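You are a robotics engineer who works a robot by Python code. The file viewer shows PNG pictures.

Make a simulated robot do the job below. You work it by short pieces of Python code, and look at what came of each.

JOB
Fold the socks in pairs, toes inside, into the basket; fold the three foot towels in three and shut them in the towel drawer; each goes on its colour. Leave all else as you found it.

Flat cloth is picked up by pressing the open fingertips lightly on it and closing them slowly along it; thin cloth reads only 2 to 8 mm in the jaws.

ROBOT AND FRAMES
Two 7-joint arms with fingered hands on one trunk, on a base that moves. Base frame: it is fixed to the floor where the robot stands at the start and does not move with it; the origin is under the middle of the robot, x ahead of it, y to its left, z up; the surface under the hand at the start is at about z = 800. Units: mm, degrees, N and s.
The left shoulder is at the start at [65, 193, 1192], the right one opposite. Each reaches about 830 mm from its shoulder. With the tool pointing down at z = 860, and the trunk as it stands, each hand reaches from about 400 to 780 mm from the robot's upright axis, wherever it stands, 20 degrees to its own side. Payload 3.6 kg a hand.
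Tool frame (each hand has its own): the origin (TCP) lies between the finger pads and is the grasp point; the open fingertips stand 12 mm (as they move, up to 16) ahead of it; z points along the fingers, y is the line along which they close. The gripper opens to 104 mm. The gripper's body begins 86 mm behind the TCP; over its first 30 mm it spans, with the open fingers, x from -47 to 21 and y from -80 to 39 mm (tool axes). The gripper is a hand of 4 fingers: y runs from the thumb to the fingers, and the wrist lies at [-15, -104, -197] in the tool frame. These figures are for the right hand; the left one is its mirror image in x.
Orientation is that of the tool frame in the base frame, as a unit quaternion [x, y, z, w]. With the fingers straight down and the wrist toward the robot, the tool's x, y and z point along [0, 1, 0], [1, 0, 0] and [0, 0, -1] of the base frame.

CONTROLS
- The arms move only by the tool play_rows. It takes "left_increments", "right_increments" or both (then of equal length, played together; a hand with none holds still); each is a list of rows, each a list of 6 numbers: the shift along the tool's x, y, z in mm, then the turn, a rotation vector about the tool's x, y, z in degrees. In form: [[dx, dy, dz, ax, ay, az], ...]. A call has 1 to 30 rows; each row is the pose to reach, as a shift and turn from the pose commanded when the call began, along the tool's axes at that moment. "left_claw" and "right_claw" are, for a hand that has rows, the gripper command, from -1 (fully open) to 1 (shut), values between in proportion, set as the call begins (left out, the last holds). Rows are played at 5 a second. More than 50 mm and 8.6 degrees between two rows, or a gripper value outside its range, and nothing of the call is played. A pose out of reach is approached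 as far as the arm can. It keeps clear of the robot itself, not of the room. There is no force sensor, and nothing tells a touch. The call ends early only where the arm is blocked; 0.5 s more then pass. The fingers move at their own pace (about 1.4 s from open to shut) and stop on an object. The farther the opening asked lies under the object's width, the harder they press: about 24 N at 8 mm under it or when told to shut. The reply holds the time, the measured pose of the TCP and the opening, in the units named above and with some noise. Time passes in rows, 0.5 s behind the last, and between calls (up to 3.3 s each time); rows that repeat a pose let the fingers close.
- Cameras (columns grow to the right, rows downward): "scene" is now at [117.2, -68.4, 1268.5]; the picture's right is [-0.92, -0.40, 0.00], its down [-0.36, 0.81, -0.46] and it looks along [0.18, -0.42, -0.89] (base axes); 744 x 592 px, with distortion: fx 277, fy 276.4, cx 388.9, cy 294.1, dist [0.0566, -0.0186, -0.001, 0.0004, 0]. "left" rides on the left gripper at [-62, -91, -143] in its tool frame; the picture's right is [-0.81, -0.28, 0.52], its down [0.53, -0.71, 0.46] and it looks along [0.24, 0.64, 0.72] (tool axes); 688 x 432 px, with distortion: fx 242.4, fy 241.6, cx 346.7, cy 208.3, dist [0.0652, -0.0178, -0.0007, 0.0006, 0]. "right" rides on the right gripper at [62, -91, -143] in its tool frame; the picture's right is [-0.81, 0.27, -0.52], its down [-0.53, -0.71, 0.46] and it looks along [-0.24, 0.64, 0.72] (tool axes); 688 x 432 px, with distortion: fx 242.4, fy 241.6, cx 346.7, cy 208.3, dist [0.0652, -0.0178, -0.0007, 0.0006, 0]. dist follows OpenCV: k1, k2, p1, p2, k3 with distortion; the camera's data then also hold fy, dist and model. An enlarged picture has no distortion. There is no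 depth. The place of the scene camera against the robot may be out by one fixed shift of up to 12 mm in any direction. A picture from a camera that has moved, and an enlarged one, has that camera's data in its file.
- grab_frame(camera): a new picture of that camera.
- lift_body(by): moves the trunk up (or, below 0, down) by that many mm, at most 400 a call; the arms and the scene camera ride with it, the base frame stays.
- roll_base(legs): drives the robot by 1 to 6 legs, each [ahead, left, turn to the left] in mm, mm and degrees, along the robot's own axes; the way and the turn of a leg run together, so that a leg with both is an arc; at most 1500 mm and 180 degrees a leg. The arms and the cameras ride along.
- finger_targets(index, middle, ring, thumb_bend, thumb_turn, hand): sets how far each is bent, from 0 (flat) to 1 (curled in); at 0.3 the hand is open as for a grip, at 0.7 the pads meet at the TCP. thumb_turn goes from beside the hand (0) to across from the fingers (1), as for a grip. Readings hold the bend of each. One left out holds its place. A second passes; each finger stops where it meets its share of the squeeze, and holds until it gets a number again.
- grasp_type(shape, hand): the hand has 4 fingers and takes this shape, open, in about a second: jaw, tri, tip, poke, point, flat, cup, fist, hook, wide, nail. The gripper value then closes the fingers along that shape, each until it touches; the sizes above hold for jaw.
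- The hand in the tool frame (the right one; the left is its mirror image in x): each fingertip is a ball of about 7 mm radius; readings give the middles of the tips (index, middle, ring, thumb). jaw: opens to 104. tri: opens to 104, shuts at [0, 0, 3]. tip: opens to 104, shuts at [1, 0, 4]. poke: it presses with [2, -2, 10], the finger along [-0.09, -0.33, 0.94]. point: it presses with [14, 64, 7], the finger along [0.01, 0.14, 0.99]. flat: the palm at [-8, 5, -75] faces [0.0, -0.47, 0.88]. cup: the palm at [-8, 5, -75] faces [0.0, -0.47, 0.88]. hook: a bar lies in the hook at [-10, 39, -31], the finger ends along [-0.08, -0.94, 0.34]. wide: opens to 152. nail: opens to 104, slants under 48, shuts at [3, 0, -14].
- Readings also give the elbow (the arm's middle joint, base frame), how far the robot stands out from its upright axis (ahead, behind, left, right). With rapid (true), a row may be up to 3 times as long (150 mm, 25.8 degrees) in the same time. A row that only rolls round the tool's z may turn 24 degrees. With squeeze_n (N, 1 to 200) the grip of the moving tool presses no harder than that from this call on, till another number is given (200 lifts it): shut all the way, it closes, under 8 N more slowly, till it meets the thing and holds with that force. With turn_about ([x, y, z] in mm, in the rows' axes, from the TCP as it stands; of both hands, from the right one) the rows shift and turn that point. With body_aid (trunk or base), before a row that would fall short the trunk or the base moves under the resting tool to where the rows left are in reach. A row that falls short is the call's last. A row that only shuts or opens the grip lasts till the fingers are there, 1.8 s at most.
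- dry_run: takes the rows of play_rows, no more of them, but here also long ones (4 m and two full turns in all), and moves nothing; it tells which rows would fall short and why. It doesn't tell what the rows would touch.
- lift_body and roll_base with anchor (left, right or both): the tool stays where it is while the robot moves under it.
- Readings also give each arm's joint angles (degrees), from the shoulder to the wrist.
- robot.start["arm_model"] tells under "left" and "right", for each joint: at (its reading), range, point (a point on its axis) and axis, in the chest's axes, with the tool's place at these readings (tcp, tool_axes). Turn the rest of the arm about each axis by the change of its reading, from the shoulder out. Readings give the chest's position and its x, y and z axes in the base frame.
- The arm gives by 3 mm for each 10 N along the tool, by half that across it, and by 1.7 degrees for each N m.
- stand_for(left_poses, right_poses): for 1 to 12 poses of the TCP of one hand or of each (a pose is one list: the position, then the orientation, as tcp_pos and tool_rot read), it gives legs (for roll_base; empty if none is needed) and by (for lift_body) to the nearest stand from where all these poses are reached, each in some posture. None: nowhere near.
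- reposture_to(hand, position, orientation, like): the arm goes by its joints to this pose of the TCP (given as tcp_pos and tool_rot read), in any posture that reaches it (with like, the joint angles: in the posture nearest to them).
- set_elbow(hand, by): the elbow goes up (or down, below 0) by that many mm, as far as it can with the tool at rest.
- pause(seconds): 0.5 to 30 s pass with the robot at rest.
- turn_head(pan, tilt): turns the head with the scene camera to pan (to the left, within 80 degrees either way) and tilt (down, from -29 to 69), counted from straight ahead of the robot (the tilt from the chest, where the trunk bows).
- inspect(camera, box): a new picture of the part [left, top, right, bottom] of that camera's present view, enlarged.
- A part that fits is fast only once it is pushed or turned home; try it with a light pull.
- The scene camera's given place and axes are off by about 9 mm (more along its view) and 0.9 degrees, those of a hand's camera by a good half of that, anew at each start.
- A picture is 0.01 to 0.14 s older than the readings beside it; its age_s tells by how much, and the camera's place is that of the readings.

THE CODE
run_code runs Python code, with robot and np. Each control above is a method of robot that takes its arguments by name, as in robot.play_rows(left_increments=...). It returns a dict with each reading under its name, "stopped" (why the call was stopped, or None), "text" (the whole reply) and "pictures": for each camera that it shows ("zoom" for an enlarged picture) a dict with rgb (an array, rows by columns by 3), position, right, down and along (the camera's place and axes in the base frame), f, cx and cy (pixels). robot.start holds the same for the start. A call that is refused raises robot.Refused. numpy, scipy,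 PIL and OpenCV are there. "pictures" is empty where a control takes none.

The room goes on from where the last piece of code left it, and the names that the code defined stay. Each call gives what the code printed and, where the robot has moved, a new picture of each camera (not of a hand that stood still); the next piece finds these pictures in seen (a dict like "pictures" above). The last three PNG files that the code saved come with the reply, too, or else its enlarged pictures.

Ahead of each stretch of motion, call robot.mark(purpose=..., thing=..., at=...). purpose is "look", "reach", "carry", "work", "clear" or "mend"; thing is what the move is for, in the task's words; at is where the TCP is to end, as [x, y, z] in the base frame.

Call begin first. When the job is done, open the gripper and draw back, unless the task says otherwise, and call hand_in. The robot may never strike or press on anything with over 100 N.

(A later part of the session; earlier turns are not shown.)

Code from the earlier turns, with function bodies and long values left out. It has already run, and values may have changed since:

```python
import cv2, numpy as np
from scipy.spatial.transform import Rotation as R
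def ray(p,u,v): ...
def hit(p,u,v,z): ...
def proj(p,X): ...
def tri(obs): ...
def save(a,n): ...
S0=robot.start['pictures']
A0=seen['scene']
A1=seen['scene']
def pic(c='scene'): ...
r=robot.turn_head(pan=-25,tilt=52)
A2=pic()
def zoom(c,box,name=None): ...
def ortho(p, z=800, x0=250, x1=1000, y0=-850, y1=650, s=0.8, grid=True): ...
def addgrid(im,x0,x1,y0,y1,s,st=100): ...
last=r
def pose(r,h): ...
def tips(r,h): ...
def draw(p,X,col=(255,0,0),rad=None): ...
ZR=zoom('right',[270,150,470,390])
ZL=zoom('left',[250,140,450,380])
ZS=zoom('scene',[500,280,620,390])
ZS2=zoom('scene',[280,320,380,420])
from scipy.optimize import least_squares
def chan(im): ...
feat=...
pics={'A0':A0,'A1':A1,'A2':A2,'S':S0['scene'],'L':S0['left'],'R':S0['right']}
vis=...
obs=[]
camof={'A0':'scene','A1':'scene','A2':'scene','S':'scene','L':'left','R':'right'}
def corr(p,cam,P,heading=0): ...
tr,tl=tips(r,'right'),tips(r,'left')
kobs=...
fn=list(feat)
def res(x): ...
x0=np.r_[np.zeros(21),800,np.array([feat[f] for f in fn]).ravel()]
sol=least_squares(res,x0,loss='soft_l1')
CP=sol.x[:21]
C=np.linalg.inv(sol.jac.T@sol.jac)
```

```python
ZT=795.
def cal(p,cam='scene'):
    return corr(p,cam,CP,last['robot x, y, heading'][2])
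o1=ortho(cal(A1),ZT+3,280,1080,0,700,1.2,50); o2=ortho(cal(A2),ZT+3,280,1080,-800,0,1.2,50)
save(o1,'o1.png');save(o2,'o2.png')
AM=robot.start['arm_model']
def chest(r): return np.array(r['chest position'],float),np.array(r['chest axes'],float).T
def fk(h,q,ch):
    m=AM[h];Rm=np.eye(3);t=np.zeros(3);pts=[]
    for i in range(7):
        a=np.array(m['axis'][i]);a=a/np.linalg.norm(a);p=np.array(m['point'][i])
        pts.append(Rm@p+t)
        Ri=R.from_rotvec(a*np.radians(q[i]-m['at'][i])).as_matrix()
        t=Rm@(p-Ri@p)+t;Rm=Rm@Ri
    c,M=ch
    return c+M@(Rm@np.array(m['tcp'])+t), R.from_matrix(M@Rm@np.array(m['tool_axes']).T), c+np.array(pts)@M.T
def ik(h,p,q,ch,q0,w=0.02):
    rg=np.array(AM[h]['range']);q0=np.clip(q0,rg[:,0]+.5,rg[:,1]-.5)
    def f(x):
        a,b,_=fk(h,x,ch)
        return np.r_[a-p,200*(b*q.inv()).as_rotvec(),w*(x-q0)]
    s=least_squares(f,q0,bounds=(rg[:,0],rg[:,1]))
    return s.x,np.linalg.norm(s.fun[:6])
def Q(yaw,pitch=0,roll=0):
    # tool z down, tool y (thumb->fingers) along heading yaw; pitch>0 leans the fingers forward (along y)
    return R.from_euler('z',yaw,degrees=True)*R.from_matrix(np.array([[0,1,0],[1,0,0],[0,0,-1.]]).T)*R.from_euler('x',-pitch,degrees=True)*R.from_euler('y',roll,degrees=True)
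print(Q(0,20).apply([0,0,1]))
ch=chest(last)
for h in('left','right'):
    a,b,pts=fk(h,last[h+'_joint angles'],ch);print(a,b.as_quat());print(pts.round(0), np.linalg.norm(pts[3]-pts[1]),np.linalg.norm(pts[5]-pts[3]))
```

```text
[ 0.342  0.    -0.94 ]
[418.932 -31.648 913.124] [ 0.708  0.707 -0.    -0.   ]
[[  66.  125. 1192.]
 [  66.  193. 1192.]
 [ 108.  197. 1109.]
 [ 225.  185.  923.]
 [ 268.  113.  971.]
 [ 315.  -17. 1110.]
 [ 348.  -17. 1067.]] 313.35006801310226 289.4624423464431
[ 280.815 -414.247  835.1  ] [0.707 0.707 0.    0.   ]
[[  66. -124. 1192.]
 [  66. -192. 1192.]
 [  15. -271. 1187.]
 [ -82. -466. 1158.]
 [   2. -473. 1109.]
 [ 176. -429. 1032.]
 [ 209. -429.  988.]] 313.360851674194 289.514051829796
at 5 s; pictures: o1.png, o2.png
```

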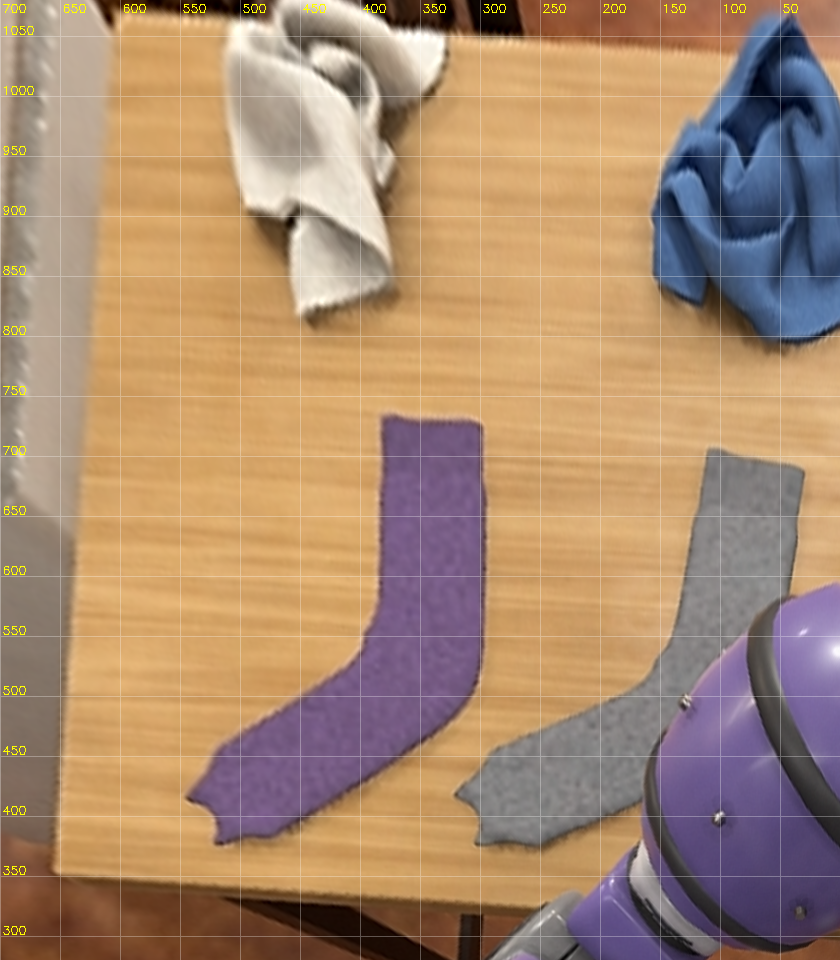

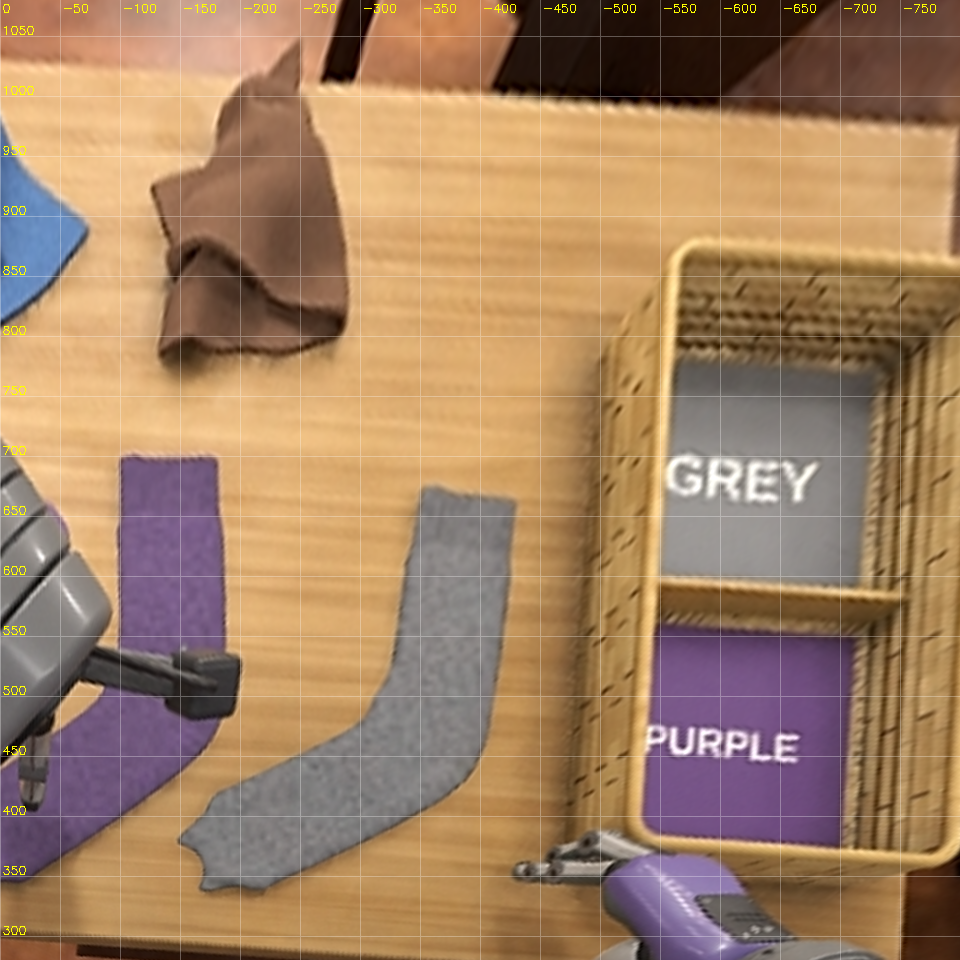

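```python
def chest_at(x,y,hd=0,dz=0):
    c0=np.array([46.,0,1201.3+dz]);M0=np.array([[0.8977,0,-0.4407],[0,1,0],[0.4407,0,0.8977]]).T
    Rz=R.from_euler('z',hd,degrees=True).as_matrix()
    return np.array([x,y,0])+Rz@c0,Rz@M0
NOM={'left':np.array([10,50,-40,95,-20,-55,0.]),'right':np.array([10,50,40,95,20,-55,0.])}
def test(h,p,q,ch,q0=None):
    best=None
    for s in ([q0] if q0 is not None else [])+[NOM[h],np.array(last[h+'_joint angles'])]:
        x,e=ik(h,np.array(p,float),q,ch,s)
        if best is None or e<best[1]-0.5: best=(x,e)
    x,e=best;pts=fk(h,x,ch)[2]
    return f"{h} {np.round(p)} err {e:.1f} q {x.round(0)} elbow {pts[3].round(0)}"
for b in [(0,0),(70,-50),(100,-80)]:
    ch=chest_at(*b);print(b)
    for h,p,q in [('left',(418,266,810),Q(-65)),('left',(382,-203,810),Q(-63)),('left',(320,-280,950),Q(-63)),('right',(654,77,810),Q(-9)),('right',(654,77,960),Q(-9)),('right',(625,-383,810),Q(-9)),('right',(560,-460,950),Q(-9)),('right',(680,-600,850),Q(-9))]:
        print('  ',test(h,p,q,ch))
```

```text
(0, 0)
   left [418 266 810] err 0.0 q [ 29.  48.  -6. 105.  77. -75. -51.] elbow [104. 421. 982.]
   left [ 382 -203  810] err 0.0 q [ 45. -11. -48.  95.  14. -79. -10.] elbow [177. 110. 912.]
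   left [ 320 -280  950] err 0.0 q [ 62. -23. -61.  99.  17. -96.  14.] elbow [236.  47. 975.]
   right [654  77 810] err 0.1 q [ 75. -23. -18.  39. -25. -63.  44.] elbow [ 296.  -62. 1027.]
   right [654  77 960] err 0.0 q [ 83. -23. -19.  56. -18. -86.  36.] elbow [ 315.  -62. 1059.]
   right [ 625 -383  810] err 0.0 q [ 58.  21.   7.  69.  17. -68.  -5.] elbow [ 244. -306.  962.]
   right [ 560 -460  950] err 0.0 q [ 57.  39.  10.  87.  34. -88.  -2.] elbow [ 213. -392. 1002.]
   right [ 680 -600  850] err 49.4 q [ 92.  35.  21.  11.  17. -42. -40.] elbow [ 304. -379. 1115.]
(70, -50)
   left [418 266 810] err 0.0 q [  9.  47.  15. 112.  81. -78. -60.] elbow [ 99. 378. 988.]
   left [ 382 -203  810] err 0.0 q [ 35.  -1. -53. 114.  11. -84.  -6.] elbow [197. 113. 887.]
   left [ 320 -280  950] err 0.0 q [  41.  -23.  -63.  118.    1. -108.    4.] elbow [218.  -3. 928.]
   right [654  77 810] err 0.0 q [ 64. -23. -33.  57. -23. -76.  50.] elbow [ 326. -106.  986.]
   right [654  77 960] err 0.0 q [ 76. -23. -34.  70. -15. -97.  45.] elbow [ 365. -106. 1030.]
   right [ 625 -383  810] err 0.0 q [ 43.  21.   5.  95.  17. -76.   6.] elbow [ 244. -357.  922.]
   right [ 560 -460  950] err 0.0 q [ 40.  45.  13. 111.  41. -91.  13.] elbow [ 212. -468.  989.]
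   right [ 680 -600  850] err 0.0 q [ 75.  34.  17.  39.  26. -63. -31.] elbow [ 343. -424. 1046.]
(100, -80)
   left [418 266 810] err 0.1 q [ 40.  95. -56. 112. 129. -31. -83.] elbow [ 179.  426. 1199.]
   left [ 382 -203  810] err 0.0 q [ 30.   5. -54. 123.  11. -85.  -5.] elbow [204. 114. 882.]
   left [ 320 -280  950] err 0.0 q [  29.  -23.  -64.  127.   -8. -112.   -5.] elbow [191. -34. 917.]
   right [654  77 810] err 0.0 q [ 64. -23. -42.  58. -20. -80.  57.] elbow [ 352. -133.  984.]
   right [654  77 960] err 0.0 q [  77.  -23.  -43.   71.  -10. -101.   53.] elbow [ 394. -133. 1033.]
   right [ 625 -383  810] err 0.0 q [ 37.  20.   3. 104.  14. -79.  10.] elbow [ 247. -380.  910.]
   right [ 560 -460  950] err 0.0 q [ 33.  46.  14. 121.  41. -93.  20.] elbow [ 218. -503.  987.]
   right [ 680 -600  850] err 0.0 q [ 60.  35.  14.  62.  32. -70. -19.] elbow [ 326. -458.  999.]
at 5 s; pictures: none, as the robot has not moved
```

```python
from scipy.interpolate import PchipInterpolator
from scipy.spatial.transform import Slerp
CMD={h:pose(last,h) for h in('left','right')}
def sync(r,hs=('left','right')):
    global last
    last=r
    for h in hs: CMD[h]=pose(r,h)
def brief(r=None):
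    r=r or last
    print('t',r['time_s'],'stopped',r['stopped'],'base',r['robot x, y, heading'],'chest',r['chest position'])
    for h in('left','right'):
        p,q=pose(r,h)
        print(' ',h,p,'off',(p-CMD[h][0]).round(1),'rot',round(np.degrees((q*CMD[h][1].inv()).magnitude()),1),'gap',r[h+'_finger_gap'],'elbow',r[h+'_elbow'],'q',np.round(r[h+'_joint angles']).astype(int).tolist())
def plan(W,v=35,w=6.5,ease=True,lin=False):
    P={h:np.array([CMD[h][0]]+[np.array(a,float) for a,b in W[h]]) for h in W}
    Qs={}
    for h in W:
        l=[CMD[h][1]]
        for a,b in W[h]: l.append(b if b is not None else l[-1])
        Qs[h]=R.concatenate(l)
    n=len(next(iter(P.values())))-1
    vs=np.broadcast_to(np.array(v,float),(n,))
    d=[max(max(np.linalg.norm(P[h][i+1]-P[h][i])/vs[i],np.degrees((Qs[h][i+1]*Qs[h][i].inv()).magnitude())/w) for h in W) for i in range(n)]
    t=np.r_[0,np.cumsum(np.maximum(d,1e-3))];T=t[-1]
    N=max(1,int(np.ceil(T+(1.0 if ease and T>1.5 else 0))))
    while True:
        sp=np.ones(N)
        if ease and N>=3: sp[0]=.55;sp[-1]=.45
        ts=np.clip(np.cumsum(sp)/sp.sum()*T,0,T);out={};ok=True
        for h in W:
            pp=np.stack([np.interp(ts,t,P[h][:,k]) for k in range(3)],1) if (lin or n==1) else PchipInterpolator(t,P[h])(ts)
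            qq=Slerp(t,Qs[h])(ts);out[h]=[(pp[i],qq[i]) for i in range(N)]
            prev=CMD[h]
            for a in out[h]:
                if np.linalg.norm(a[0]-prev[0])>48 or np.degrees((a[1]*prev[1].inv()).magnitude())>8.3: ok=False
                prev=a
        if ok: return out
        N+=1
def rows(h,seq):
    p0,q0=CMD[h]
    return [[float(x) for x in np.r_[q0.inv().apply(p-p0),np.degrees((q0.inv()*q).as_rotvec())]] for p,q in seq]
def play(seq,lc=None,rc=None,**kw):
    global last
    N=len(next(iter(seq.values())));k=int(np.ceil(N/30));ch=int(np.ceil(N/k))
    for i in range(0,N,ch):
        a={h+'_increments':rows(h,seq[h][i:i+ch]) for h in seq}
        if i==0:
            if lc is not None: a['left_claw']=float(lc)
            if rc is not None: a['right_claw']=float(rc)
        r=robot.play_rows(**a,**kw);last=r
        for h in seq: CMD[h]=seq[h][i:i+ch][-1]
        if r['stopped']:
            print('STOPPED',r['stopped']);brief(r);sync(r,list(seq));raise RuntimeError('stopped')
    return r
def mk(L,Rr):
    W={}
    if L is not None: W['left']=L
    if Rr is not None: W['right']=Rr
    return W
def go(L=None,Rr=None,v=35,w=6.5,lc=None,rc=None,hold=0,ease=True,lin=False,**kw):
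    seq=plan(mk(L,Rr),v,w,ease,lin)
    for h in seq: seq[h]+= [seq[h][-1]]*hold
    return play(seq,lc,rc,**kw)
def dry(L=None,Rr=None,v=35,w=6.5):
    seq=plan(mk(L,Rr),v,w);N=len(next(iter(seq.values())))
    idx=np.unique(np.linspace(0,N-1,min(N,30)).round().astype(int))
    r=robot.dry_run(**{h+'_increments':rows(h,[seq[h][i] for i in idx]) for h in seq});print(r['text']);return r
def roll(legs,**kw):
    r=robot.roll_base(legs=[[float(x) for x in l] for l in legs],**kw);sync(r);return r
def head(pan,tilt):
    global last
    last=robot.turn_head(pan=pan,tilt=tilt)
robot.mark(purpose="reach", thing="left grey sock", at=[418,266,870])
roll([[30,140,0]])
head(0,52)
brief()
L=[((418,266,880),Q(-65))];Rr=[((654,77,880),Q(-9))]
dry([((430,200,915),Q(-30))]+L,[((430,-140,900),Q(-4))]+Rr)
```

```text
t 8.7 stopped None base [32.2, 138.3, 0.2] chest [76.9, 136.7, 1200.3]
  left [448.4 105.1 912.5] off [ 0.2 -0.1  0.1] rot 0.0 gap 103.6 elbow [257.0, 322.3, 920.7] q [53, 3, -50, 124, -6, -115, 47]
  right [ 311.2 -277.8  833.9] off [ 0.1  0.  -0.2] rot 0.0 gap 103.5 elbow [-54.4, -330.8, 1158.3] q [-58, 57, 50, 130, 48, -32, 25]
every row is in reach
left fingertips at the last pose, as now bent (base frame): [[438.0, 211.0, 877.0], [454.0, 217.0, 876.0], [470.0, 223.0, 880.0], [394.0, 319.0, 877.0]]
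right fingertips at the last pose, as now bent (base frame): [[711.0, 75.0, 877.0], [710.0, 58.0, 876.0], [707.0, 41.0, 880.0], [595.0, 87.0, 878.0]]
at 9 s; pictures: scene, right, left
```

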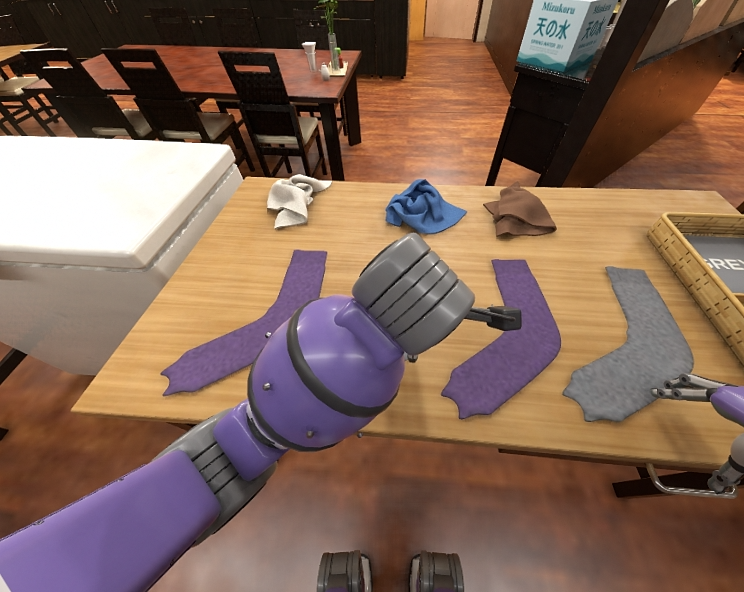

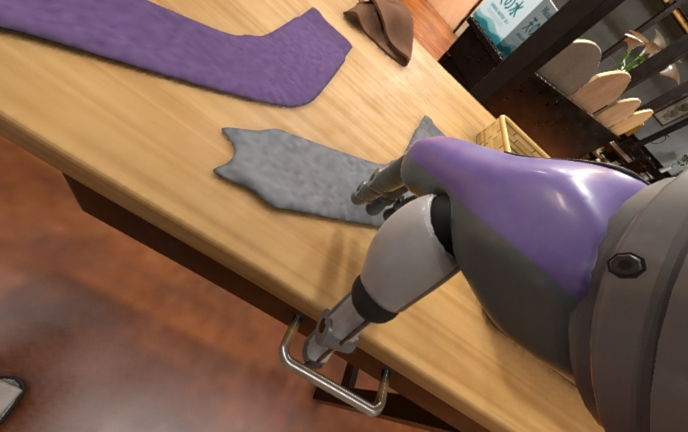

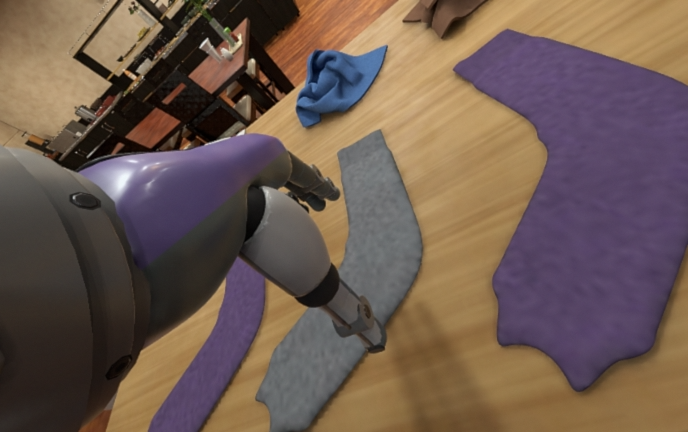

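```python
def addpics(d):
    # d: name -> (pic, cam, [features])
    global obs
    F=dict(zip(fn,sol.x[22:].reshape(-1,2)))
    for k,(p,cam,fl) in d.items():
        pics[k]=p;camof[k]=cam
        for f in fl:
            f0,k0,uv0=[o for o in obs if o[0]==f][0]
            pr=cal(pics[k0],camof[k0]);x,y,_=hit(pr,*uv0,ZT+3);s=2;h=28;H=50
            T=ortho(pr,ZT+3,x-h,x+h,y-h,y+h,s,False);pc=cal(p,cam)
            I=ortho(pc,ZT+3,x-H,x+H,y-H,y+H,s,False)
            m=cv2.matchTemplate(chan(I),chan(T),cv2.TM_CCOEFF_NORMED)
            _,mx,_,(u,v)=cv2.minMaxLoc(m)
            xx=x+(H-h)-v/s; yy=y+(H-h)-u/s
            print(f,k,round(mx,2),round(xx-x,1),round(yy-y,1))
            if mx>.93: obs.append((f,k,proj(pc,[xx,yy,ZT+3])[0]))
addpics({'B':(seen['scene'],'scene',['g2a','g2b','g2t','g2i','p2a','p2b','p1a','p1b','blue','p2t','p1t']),'L2':(seen['left'],'left',['g1a','g1b','p2a','p2b','p2t','blue']),'R2':(seen['right'],'right',['p2a','p2b','g2t'])})
sol=least_squares(res,sol.x,loss='soft_l1')
CP=sol.x[:21];print(CP.reshape(-1,3),sol.x[21]);print(res(sol.x).round(1))
C=np.linalg.inv(sol.jac.T@sol.jac);print(np.sqrt(np.diag(C))[:22])
print(dict(zip(fn,sol.x[22:].reshape(-1,2).round(0).tolist())))
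```

```text
g2a B 1.0 -0.5 -2.0
g2b B 1.0 -1.0 -1.5
g2t B 1.0 -0.5 -1.0
g2i B 1.0 -0.0 -1.0
p2a B 1.0 -1.5 -2.0
p2b B 1.0 -1.0 -1.5
p1a B 1.0 -1.0 -3.0
p1b B 1.0 -1.0 -1.0
blue B 1.0 0.0 -1.5
p2t B 1.0 0.5 -2.0
p1t B 1.0 -1.0 -2.0
g1a L2 1.0 -0.5 -1.5
g1b L2 1.0 -1.5 -2.0
p2a L2 0.99 1.0 -2.5
p2b L2 0.99 1.5 -3.0
p2t L2 0.99 -1.5 -2.0
blue L2 1.0 0.5 -2.0
p2a R2 0.73 0.5 -9.0
p2b R2 0.99 1.5 -3.5
g2t R2 0.99 0.5 -1.5
[[-5.828 -3.463 15.012]
 [ 0.188 -0.346  0.008]
 [ 0.066  1.143 -1.711]
 [-0.151  0.346  0.168]
 [ 1.211 -3.018  7.263]
 [-0.111  0.081  0.088]
 [-2.894 -7.946 -0.88 ]] 799.8134944729238
[-0.3 -0.  -0.2  0.   0.3  0.1  0.2  1.1  0.2  0.3 -0.   0.1 -0.1  0.3  0.9 -0.7 -0.5 -0.  -0.5  0.2  0.4  0.2 -0.3 -0.1 -0.2  0.2 -0.6 -0.1 -0.4 -2.6  0.5
 -0.6 -0.1 -0.1 -0.4 -0.5  0.7 -0.4  0.5 -0.   0.1 -0.2  0.2 -0.3 -0.  -0.1 -0.  -0.3  0.5  0.1 -0.1 -0.1 -0.2 -0.2 -0.5  0.3  0.   0.1  0.6  0.1  0.2  0.1
  0.7  0.2 -0.1  0.2 -0.6  0.4 -0.8 -0.8  0.7 -0.1  0.5  2.5 -0.2 -0.1  0.1  0.2 -0.1 -0.  -0.3  0.2  0.1 -0.2 -0.3 -0.1  0.   0.1 -0.   0.2 -0.7 -0.2  0.
  0.1  0.  -0.4  0.4  0.1 -0.4 -0.6  0.1 -0.5 -0.3 -0.1  0.3 -0.1  0.4  0.3  0.3  1.1  0.2 -0.3  0.3 -0.1 -0.2 -0.1 -0.1  0.9  0.1  0.9 -1.  -1.5  0.3  0.1
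 -0.6  0.7  0.1 -0.1 -0.2  3.3 -0.1  2.   0.3 -1.3  0.1  0.4 -0.5  0.5 -1.2 -0.8  1.9  0.8  0.1 -0.2 -0.2 -1.3 -1.  -0.6  1.9  0.3 -0.6  0.   0.   0.4 -0.4
 -0.4  0.9  0.4  0.4 -1.   1.8 -0.3  0.2  0.2 -0.5 -1.3 -0.1 -0. ]
[1.095 1.373 1.45  0.128 0.077 0.082 1.149 0.998 1.411 0.155 0.203 0.151 1.281 1.443 1.978 0.226 0.285 0.268 1.218 1.156 2.038 1.515]
{'g2a': [672.0, -350.0], 'g2b': [659.0, -428.0], 'g2t': [360.0, -163.0], 'g2i': [498.0, -309.0], 'p2a': [698.0, -100.0], 'p2b': [698.0, -180.0], 'p1a': [728.0, 377.0], 'p1b': [724.0, 294.0], 'blue': [884.0, -74.0], 'p2t': [353.0, 28.0], 'g1t': [395.0, 308.0], 'p1t': [394.0, 527.0], 'g1a': [702.0, 108.0], 'g1b': [684.0, 27.0]}
at 9 s; pictures: none, as the robot has not moved
```

```python
ZT=800.
B0=pics['B']
o=np.hstack([ortho(cal(pics['L2'],'left'),803,300,760,-50,400,1.5,50),ortho(cal(B0),803,300,760,-470,100,1.5,50)])
save(o,'o1.png')
go([((440,190,905),Q(-30)),((415,262,850),Q(-65))],[((440,-150,895),Q(-4)),((652,74,850),Q(-9))],v=45,w=8,lc=0.0,rc=0.0)
brief();print(last['left_fingertips'],last['right_fingertips'])
```

```text
t 12.5 stopped None base [32.2, 138.3, 0.2] chest [76.8, 136.5, 1200.4]
  left [416.7 261.7 849.2] off [ 1.7 -0.3 -0.8] rot 0.1 gap 52.3 elbow [173.2, 551.3, 984.0] q [40, 48, -28, 126, 63, -71, -19]
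  right [649.6  74.7 848.7] off [-2.4  0.7 -1.3] rot 0.4 gap 52.6 elbow [325.2, -104.2, 983.6] q [70, 12, -45, 82, 10, -83, 49]
[[-6.1, 32.8, 4.5], [10.6, 33.0, 4.6], [27.0, 33.7, -0.1], [-1.2, -34.5, 2.8]] [[5.9, 33.4, 4.4], [-10.4, 33.3, 3.3], [-27.3, 34.5, -0.2], [0.8, -34.3, 2.9]]
at 12 s; pictures: scene, right, left, o1.png
```

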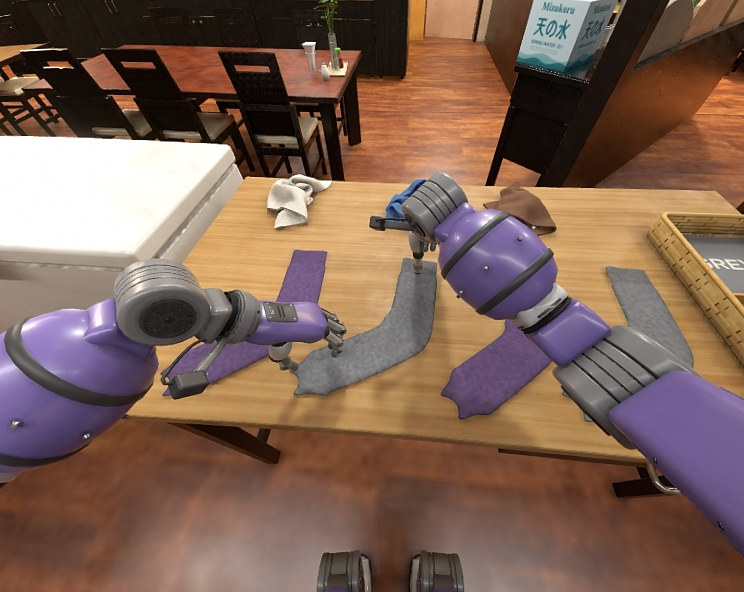

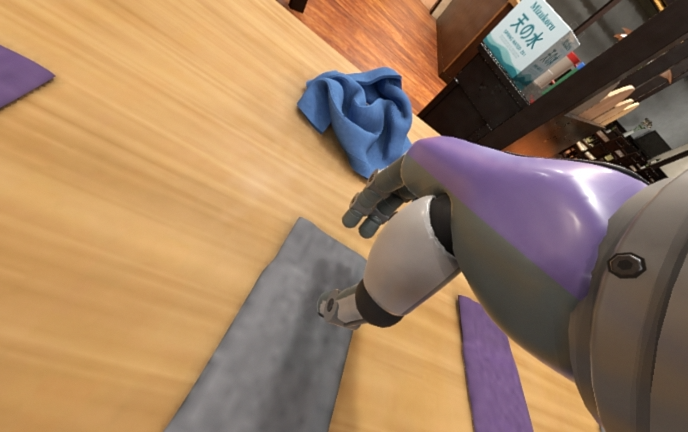

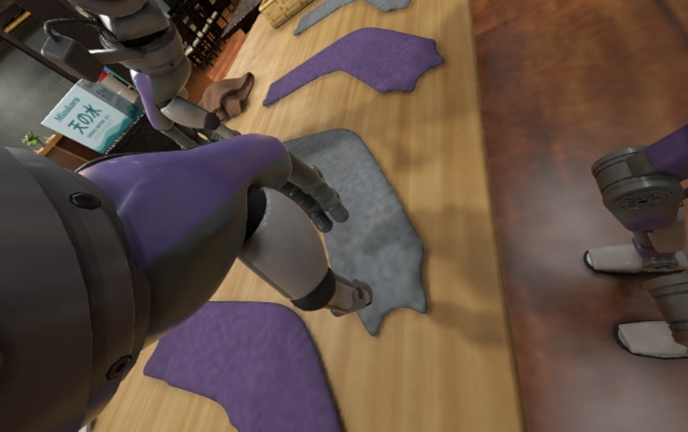

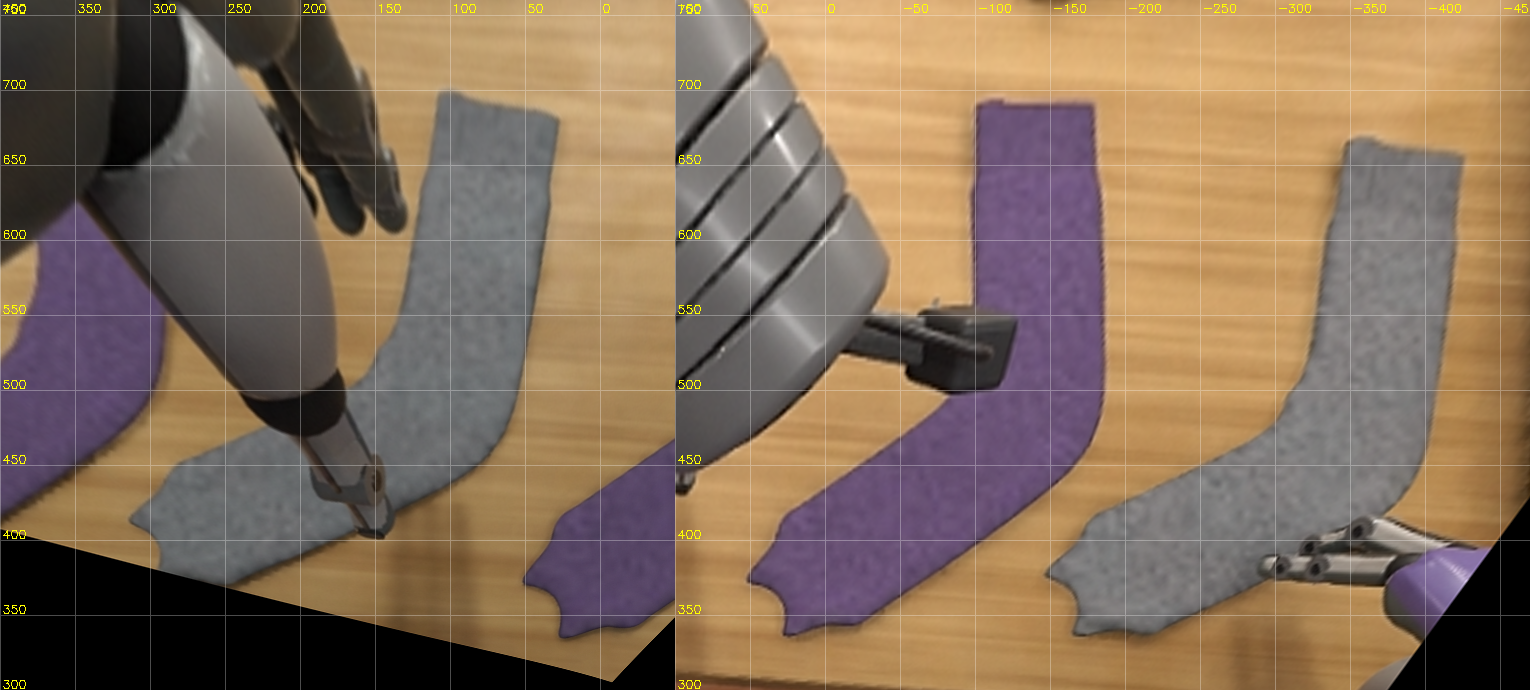

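```python
def omark(im,pts,x1,y1,s,col=(255,0,0),rad=7):
    for p in np.atleast_2d(pts): cv2.circle(im,(int((y1-p[1])*s),int((x1-p[0])*s)),max(1,int(rad*s)),col,1,cv2.LINE_AA)
    return im
def oview(p,cam,c,half=120,s=2.5,z=803,grid=50,tipsof=('left','right')):
    hx,hy=(half,half) if np.isscalar(half) else half
    im=ortho(cal(p,cam),z,c[0]-hx,c[0]+hx,c[1]-hy,c[1]+hy,s,grid)
    for h in tipsof: omark(im,tips(last,h),c[0]+hx,c[1]+hy,s)
    return im
G1pic=seen['scene']
save(np.hstack([oview(seen['left'],'left',(420,250)),oview(seen['right'],'right',(640,75))]),'o1.png')
save(oview(G1pic,'scene',(530,170),(220,220),2),'o2.png')
print(hit(cal(seen['left'],'left'),595,180,420),hit(cal(seen['left'],'left'),583,260,30))
```

```text
[143.625  -2.283 420.   ] [122.377  35.588  30.   ]
at 12 s; pictures: o1.png, o2.png
```

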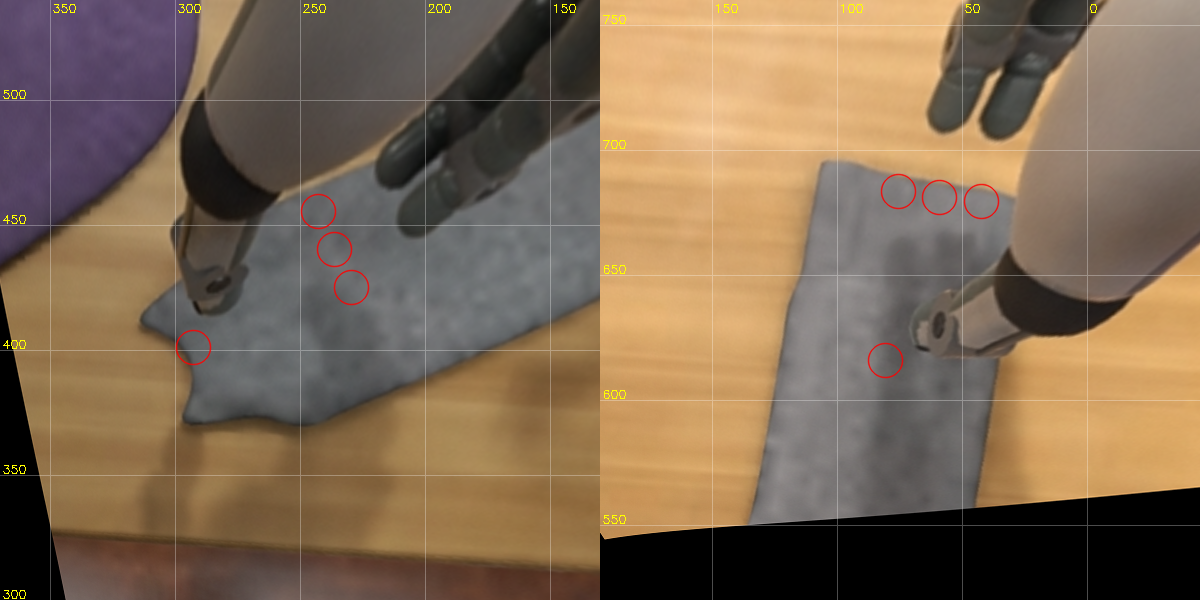

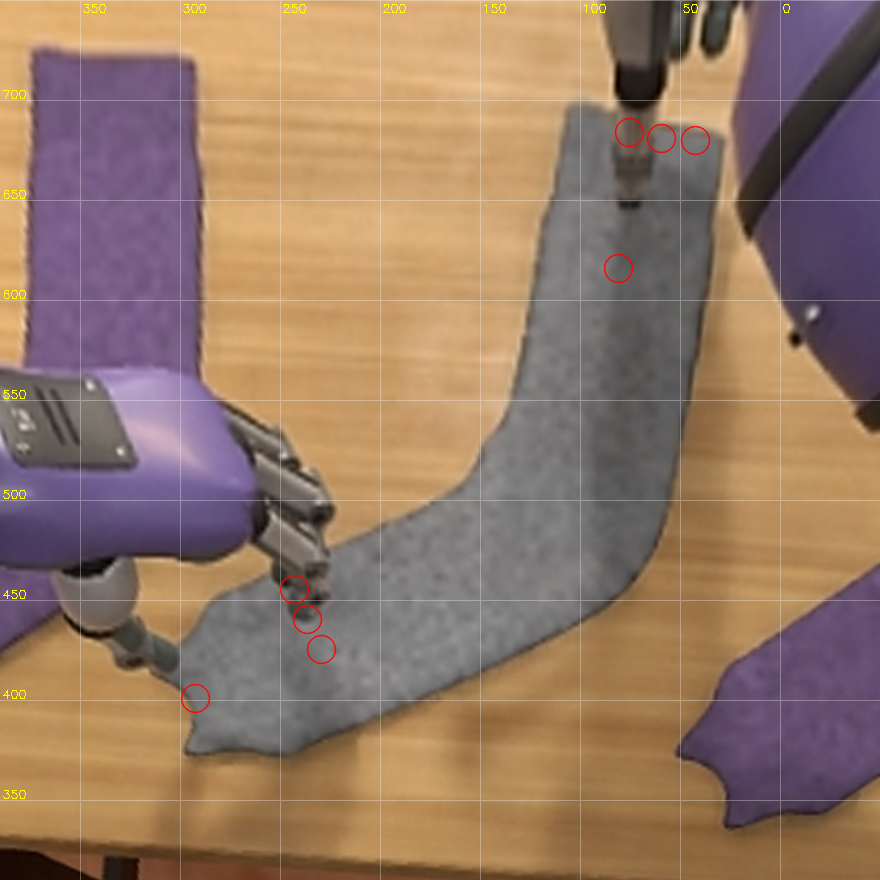

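```python
go([((418,249,825),None),((418,248,813),None)],[((644,78,825),None),((643,78,813),None)],v=[20,8],hold=1)
brief();print(last['left_fingertips'],last['right_fingertips'],last['left_bend'],last['right_bend'])
```

```text
t 13.7 stopped None base [32.2, 138.3, 0.2] chest [76.7, 136.6, 1200.2]
  left [419.2 246.8 812.9] off [ 1.2 -1.2 -0.1] rot 0.2 gap 52.2 elbow [172.6, 535.4, 968.3] q [39, 44, -32, 122, 58, -68, -21]
  right [641.1  80.  814.4] off [-1.9  2.   1.4] rot 0.5 gap 52.2 elbow [313.7, -99.2, 969.7] q [67, 12, -46, 81, 7, -79, 51]
[[-6.1, 32.8, 4.5], [10.6, 33.0, 4.6], [27.0, 33.7, -0.1], [-1.2, -34.5, 2.8]] [[5.9, 33.4, 4.4], [-10.4, 33.3, 3.3], [-27.3, 34.5, -0.2], [0.8, -34.3, 2.9]] [0.5, 0.5, 0.5, 0.5, 1.0] [0.5, 0.5, 0.5, 0.5, 1.0]
at 14 s; pictures: scene, right, left
```

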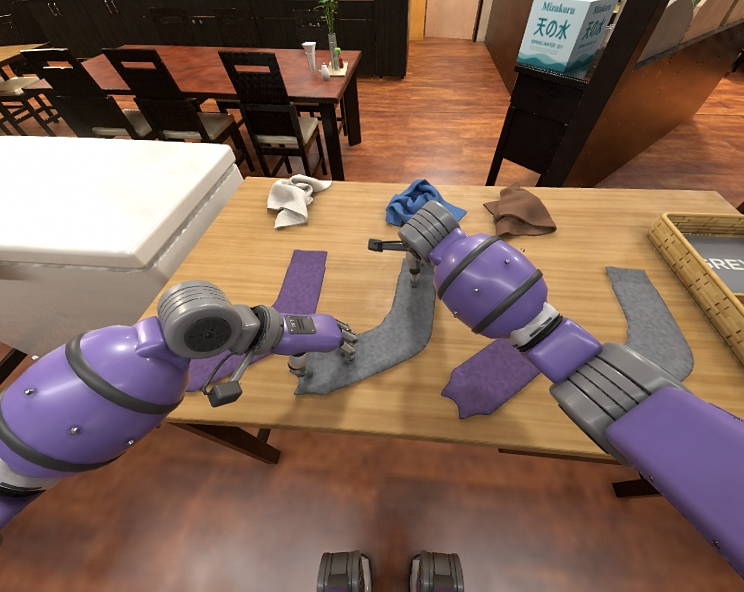

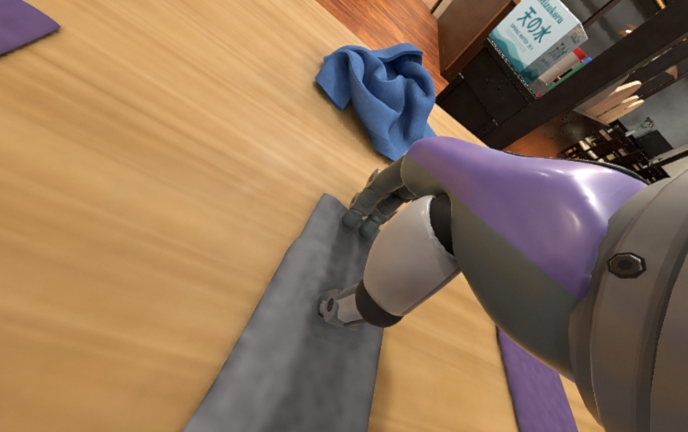

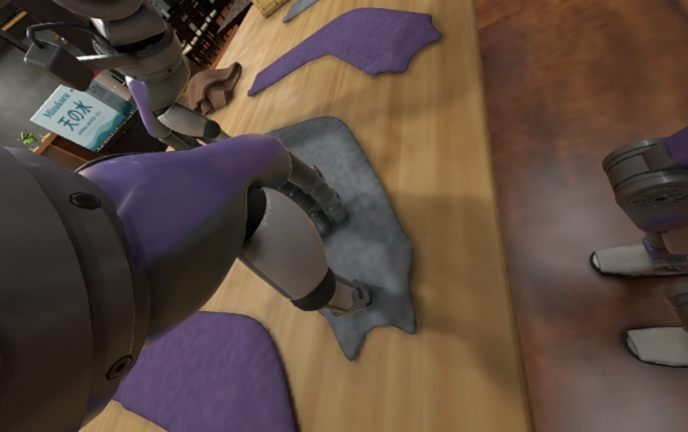

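```python
def along(h,d,dz=0):
    p,q=CMD[h];y=q.apply([0,1,0]);y[2]=0;y/=np.linalg.norm(y)
    return p+y*d+np.array([0,0,dz])
go([(along('left',6,-2.5),None),(along('left',26,-2.5),None)],[(along('right',-6,-1.5),None),(along('right',-26,-1.5),None)],v=6,ease=False,lc=1,rc=1,hold=3,squeeze_n=7)
brief();print(last['left_fingertips'],last['right_fingertips'],last['left_bend'],last['right_bend'])
```

```text
t 15.8 stopped None base [32.2, 138.3, 0.2] chest [77.5, 136.6, 1198.2]
  left [430.3 223.5 814.9] off [ 1.3 -0.9  4.4] rot 0.3 gap 0.1 elbow [190.0, 514.0, 957.9] q [42, 40, -35, 119, 55, -70, -19]
  right [616.6  83.9 815.6] off [-0.7  1.8  4.1] rot 0.5 gap 0.1 elbow [300.6, -108.1, 956.7] q [64, 13, -46, 87, 6, -82, 52]
[[-5.8, 2.6, 3.7], [11.3, 5.4, 4.0], [26.7, 6.3, 1.1], [0.1, -14.3, 2.7]] [[6.5, 4.1, 5.4], [-11.2, 6.9, 4.1], [-27.3, 5.5, 0.6], [-0.1, -12.3, 4.8]] [0.7, 0.71, 0.7, 0.67, 1.0] [0.69, 0.7, 0.71, 0.69, 1.0]
at 16 s; pictures: scene, right, left
```

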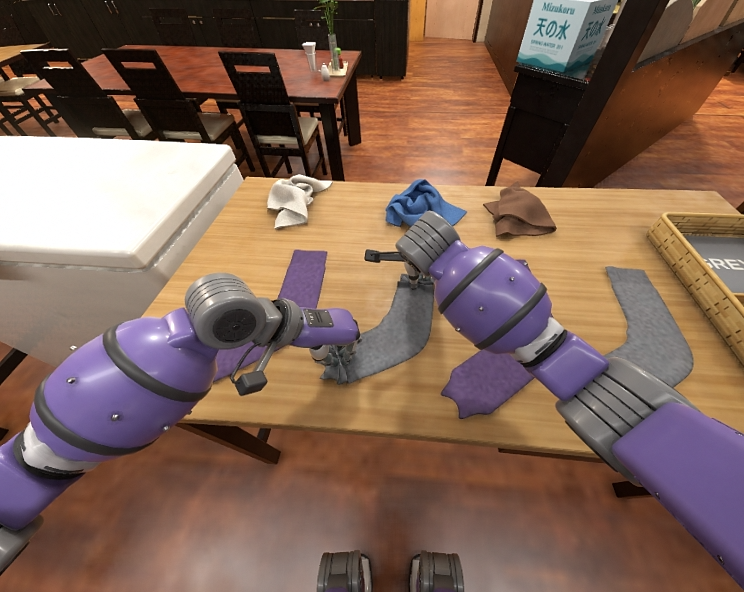

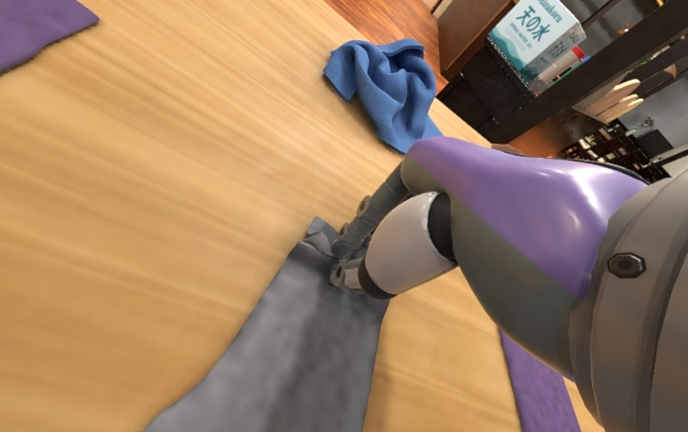

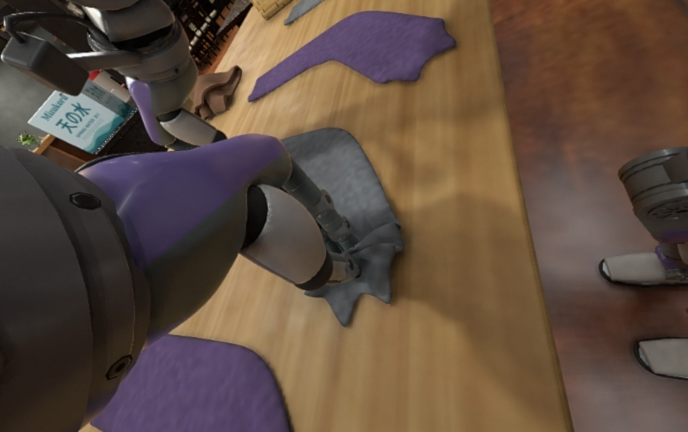

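```python
a=zoom('left',[280,180,440,340]);b=zoom('right',[270,190,410,330])
```

```text
at 16 s; pictures: 027_zoom.png, 028_zoom.png
```

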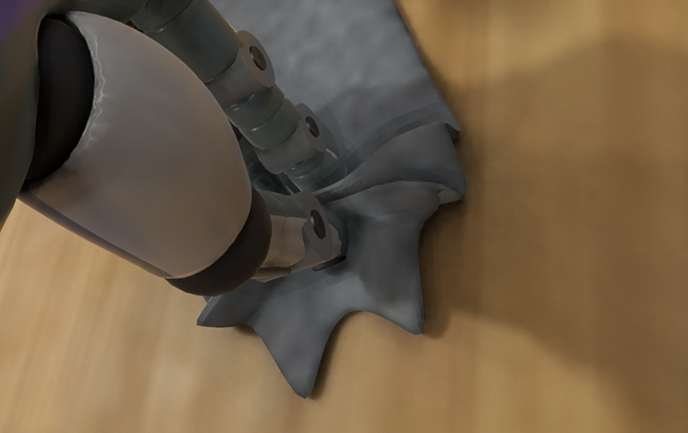

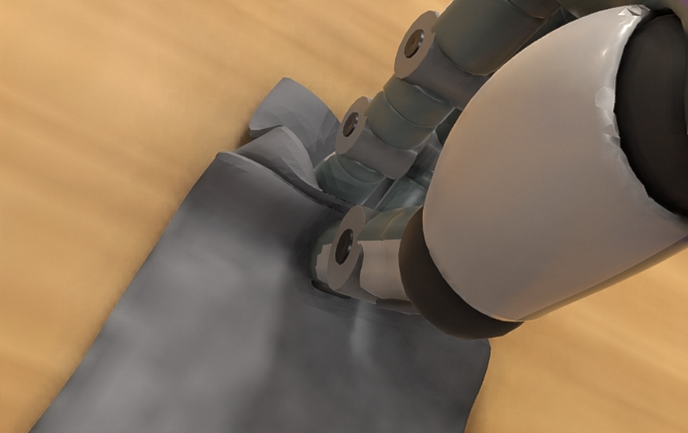

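```python
robot.mark(purpose="carry", thing="left grey sock", at=[390,-225,820])
def up(h,dz,dx=0,dy=0): return (CMD[h][0]+np.array([dx,dy,dz]),None)
go([up('left',20),up('left',130,-15,-10)],[up('right',20),up('right',130,-17,-6)],v=[10,25],squeeze_n=15)
brief();print(last['left_fingertips'],last['right_fingertips'])
```

```text
t 18.5 stopped None base [32.2, 138.3, 0.2] chest [77.5, 137.6, 1200.5]
  left [413.8 215.8 939.6] off [-0.2  1.4 -0.9] rot 0.3 gap 0.1 elbow [239.9, 519.3, 988.7] q [56, 40, -30, 133, 64, -87, -3]
  right [599.4  76.7 943.5] off [-0.9  0.6  2. ] rot 0.5 gap 0.1 elbow [332.2, -109.4, 994.9] q [72, 14, -41, 102, 13, -103, 49]
[[-1.1, 3.1, 4.5], [9.9, 2.4, 4.3], [26.4, 0.4, 0.6], [2.4, -11.7, 3.0]] [[1.7, 4.1, 4.7], [-11.2, 3.9, 4.4], [-26.7, 0.3, 0.9], [-2.2, -11.1, 4.4]]
at 19 s; pictures: scene, right, left
```

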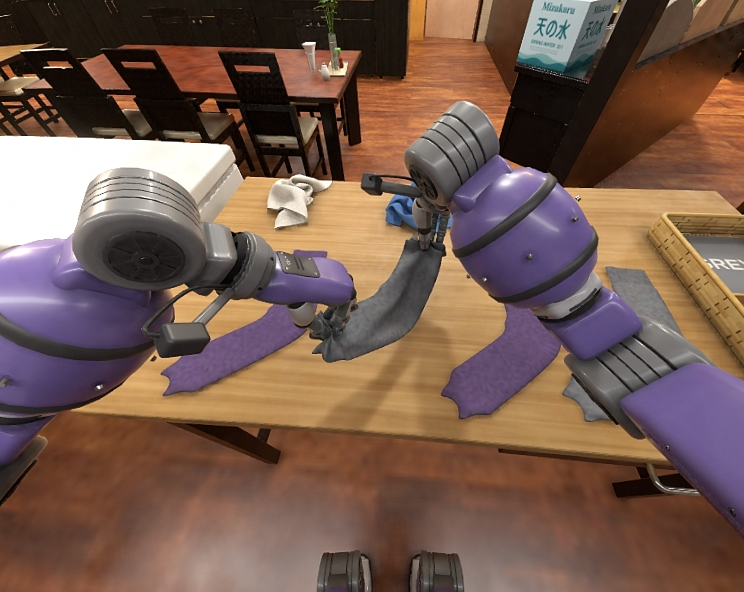

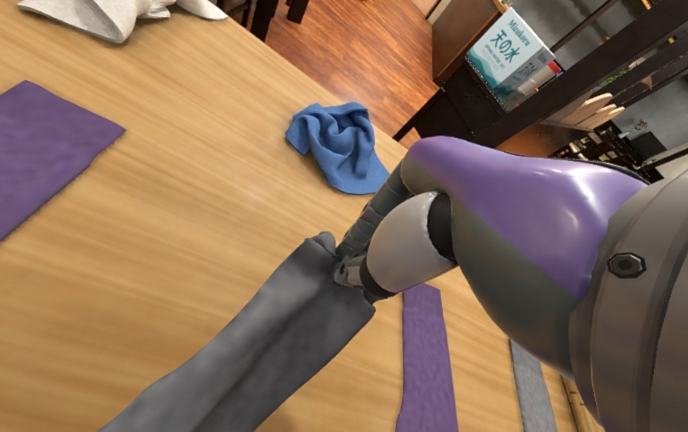

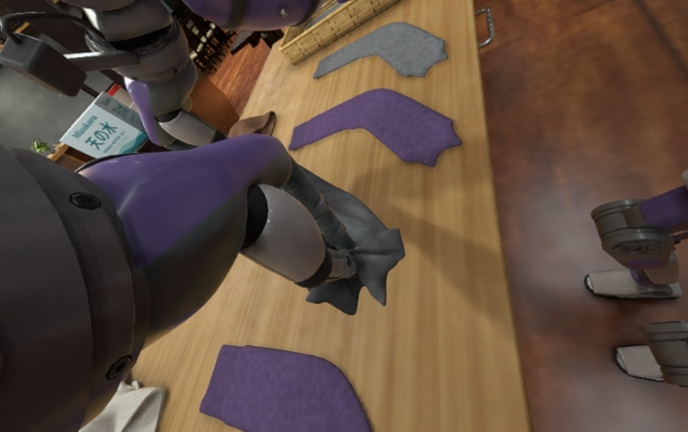

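```python
def rigid(A,B):
    A=np.array(A,float);B=np.array(B,float);ca,cb=A.mean(0),B.mean(0);H=(A-ca).T@(B-cb)
    th=np.arctan2(H[0,1]-H[1,0],H[0,0]+H[1,1]);Rm=np.array([[np.cos(th),-np.sin(th)],[np.sin(th),np.cos(th)]])
    f=lambda p:(np.array(p,float)[...,:2]-ca)@Rm.T+cb
    return f,np.degrees(th),np.linalg.norm(f(A)-B,axis=1)
fG,thG,e=rigid([(697,107),(682,28),(412,313),(372,296)],[(667,-349),(656,-426),(377,-147),(337,-166)])
print(thG,e,fG((430,224)),fG((617,83)))
roll([[-22,-462,0]])
brief()
```

```text
1.3905049767873787 [1.852 1.787 1.248 0.89 ] [ 397.61  -236.699] [ 587.977 -373.119]
t 24.4 stopped None base [10.3, -321.6, 0.9] chest [60.4, -320.3, 1200.8]
  left [ 395.3 -234.9  940.6] off [0. 0. 0.] rot 0.0 gap 0.1 elbow [215.0, 63.5, 986.6] q [56, 40, -30, 133, 64, -87, -4]
  right [ 582.2 -371.1  941.3] off [0. 0. 0.] rot 0.0 gap 0.1 elbow [318.0, -563.8, 993.1] q [72, 14, -41, 102, 13, -103, 49]
at 24 s; pictures: scene, right, left
```

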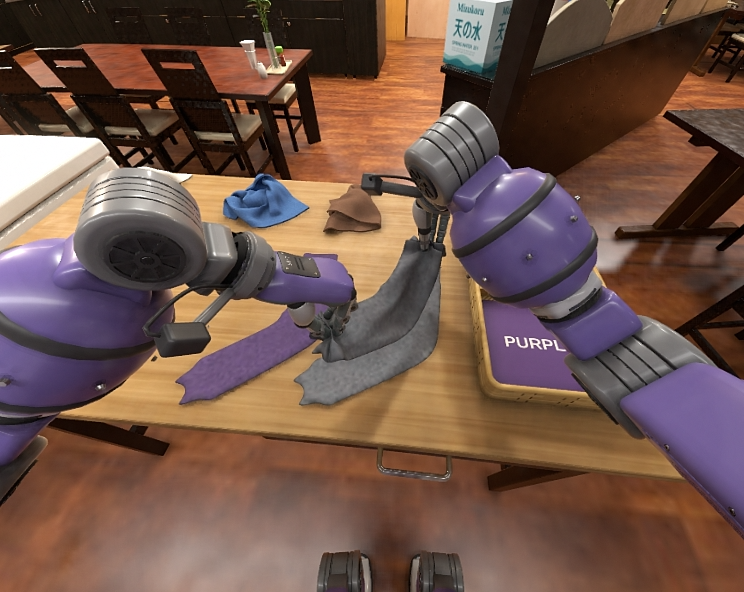

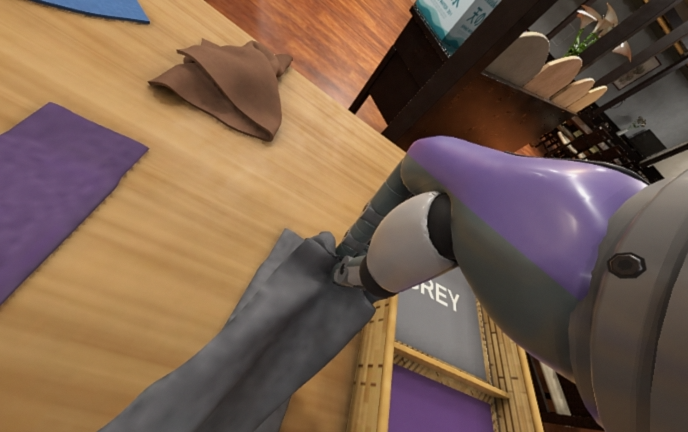

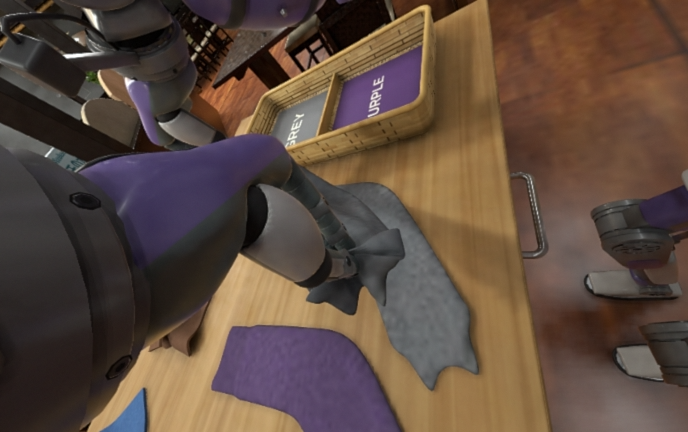

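```python
pl=fG((430,224));pr_=fG((617,83));n=np.array([-.58,-.81])
def P3(p,z): return np.array([p[0],p[1],z],float)
go([(P3(pl+n*42,890),Q(-63.6)),(P3(pl+n*22,850),None),(P3(pl,819),None)],[(P3(pr_+n*42,890),Q(-7.6)),(P3(pr_+n*22,850),None),(P3(pr_,819),None)],v=[25,15,12])
brief()
save(oview(pic(),'scene',(500,-290),(200,200),2.2),'o1.png')
```

```text
t 27.7 stopped None base [10.3, -321.8, 0.9] chest [60.4, -320.3, 1200.8]
  left [ 398.  -236.3  819.6] off [0.4 0.4 0.6] rot 0.5 gap 0.1 elbow [161.2, 64.0, 960.0] q [43, 41, -38, 123, 53, -69, -14]
  right [ 590.5 -372.4  818.9] off [ 2.5  0.7 -0.1] rot 0.4 gap 0.1 elbow [279.7, -566.0, 955.6] q [62, 14, -44, 92, 6, -84, 51]
at 28 s; pictures: scene, right, left, o1.png
```

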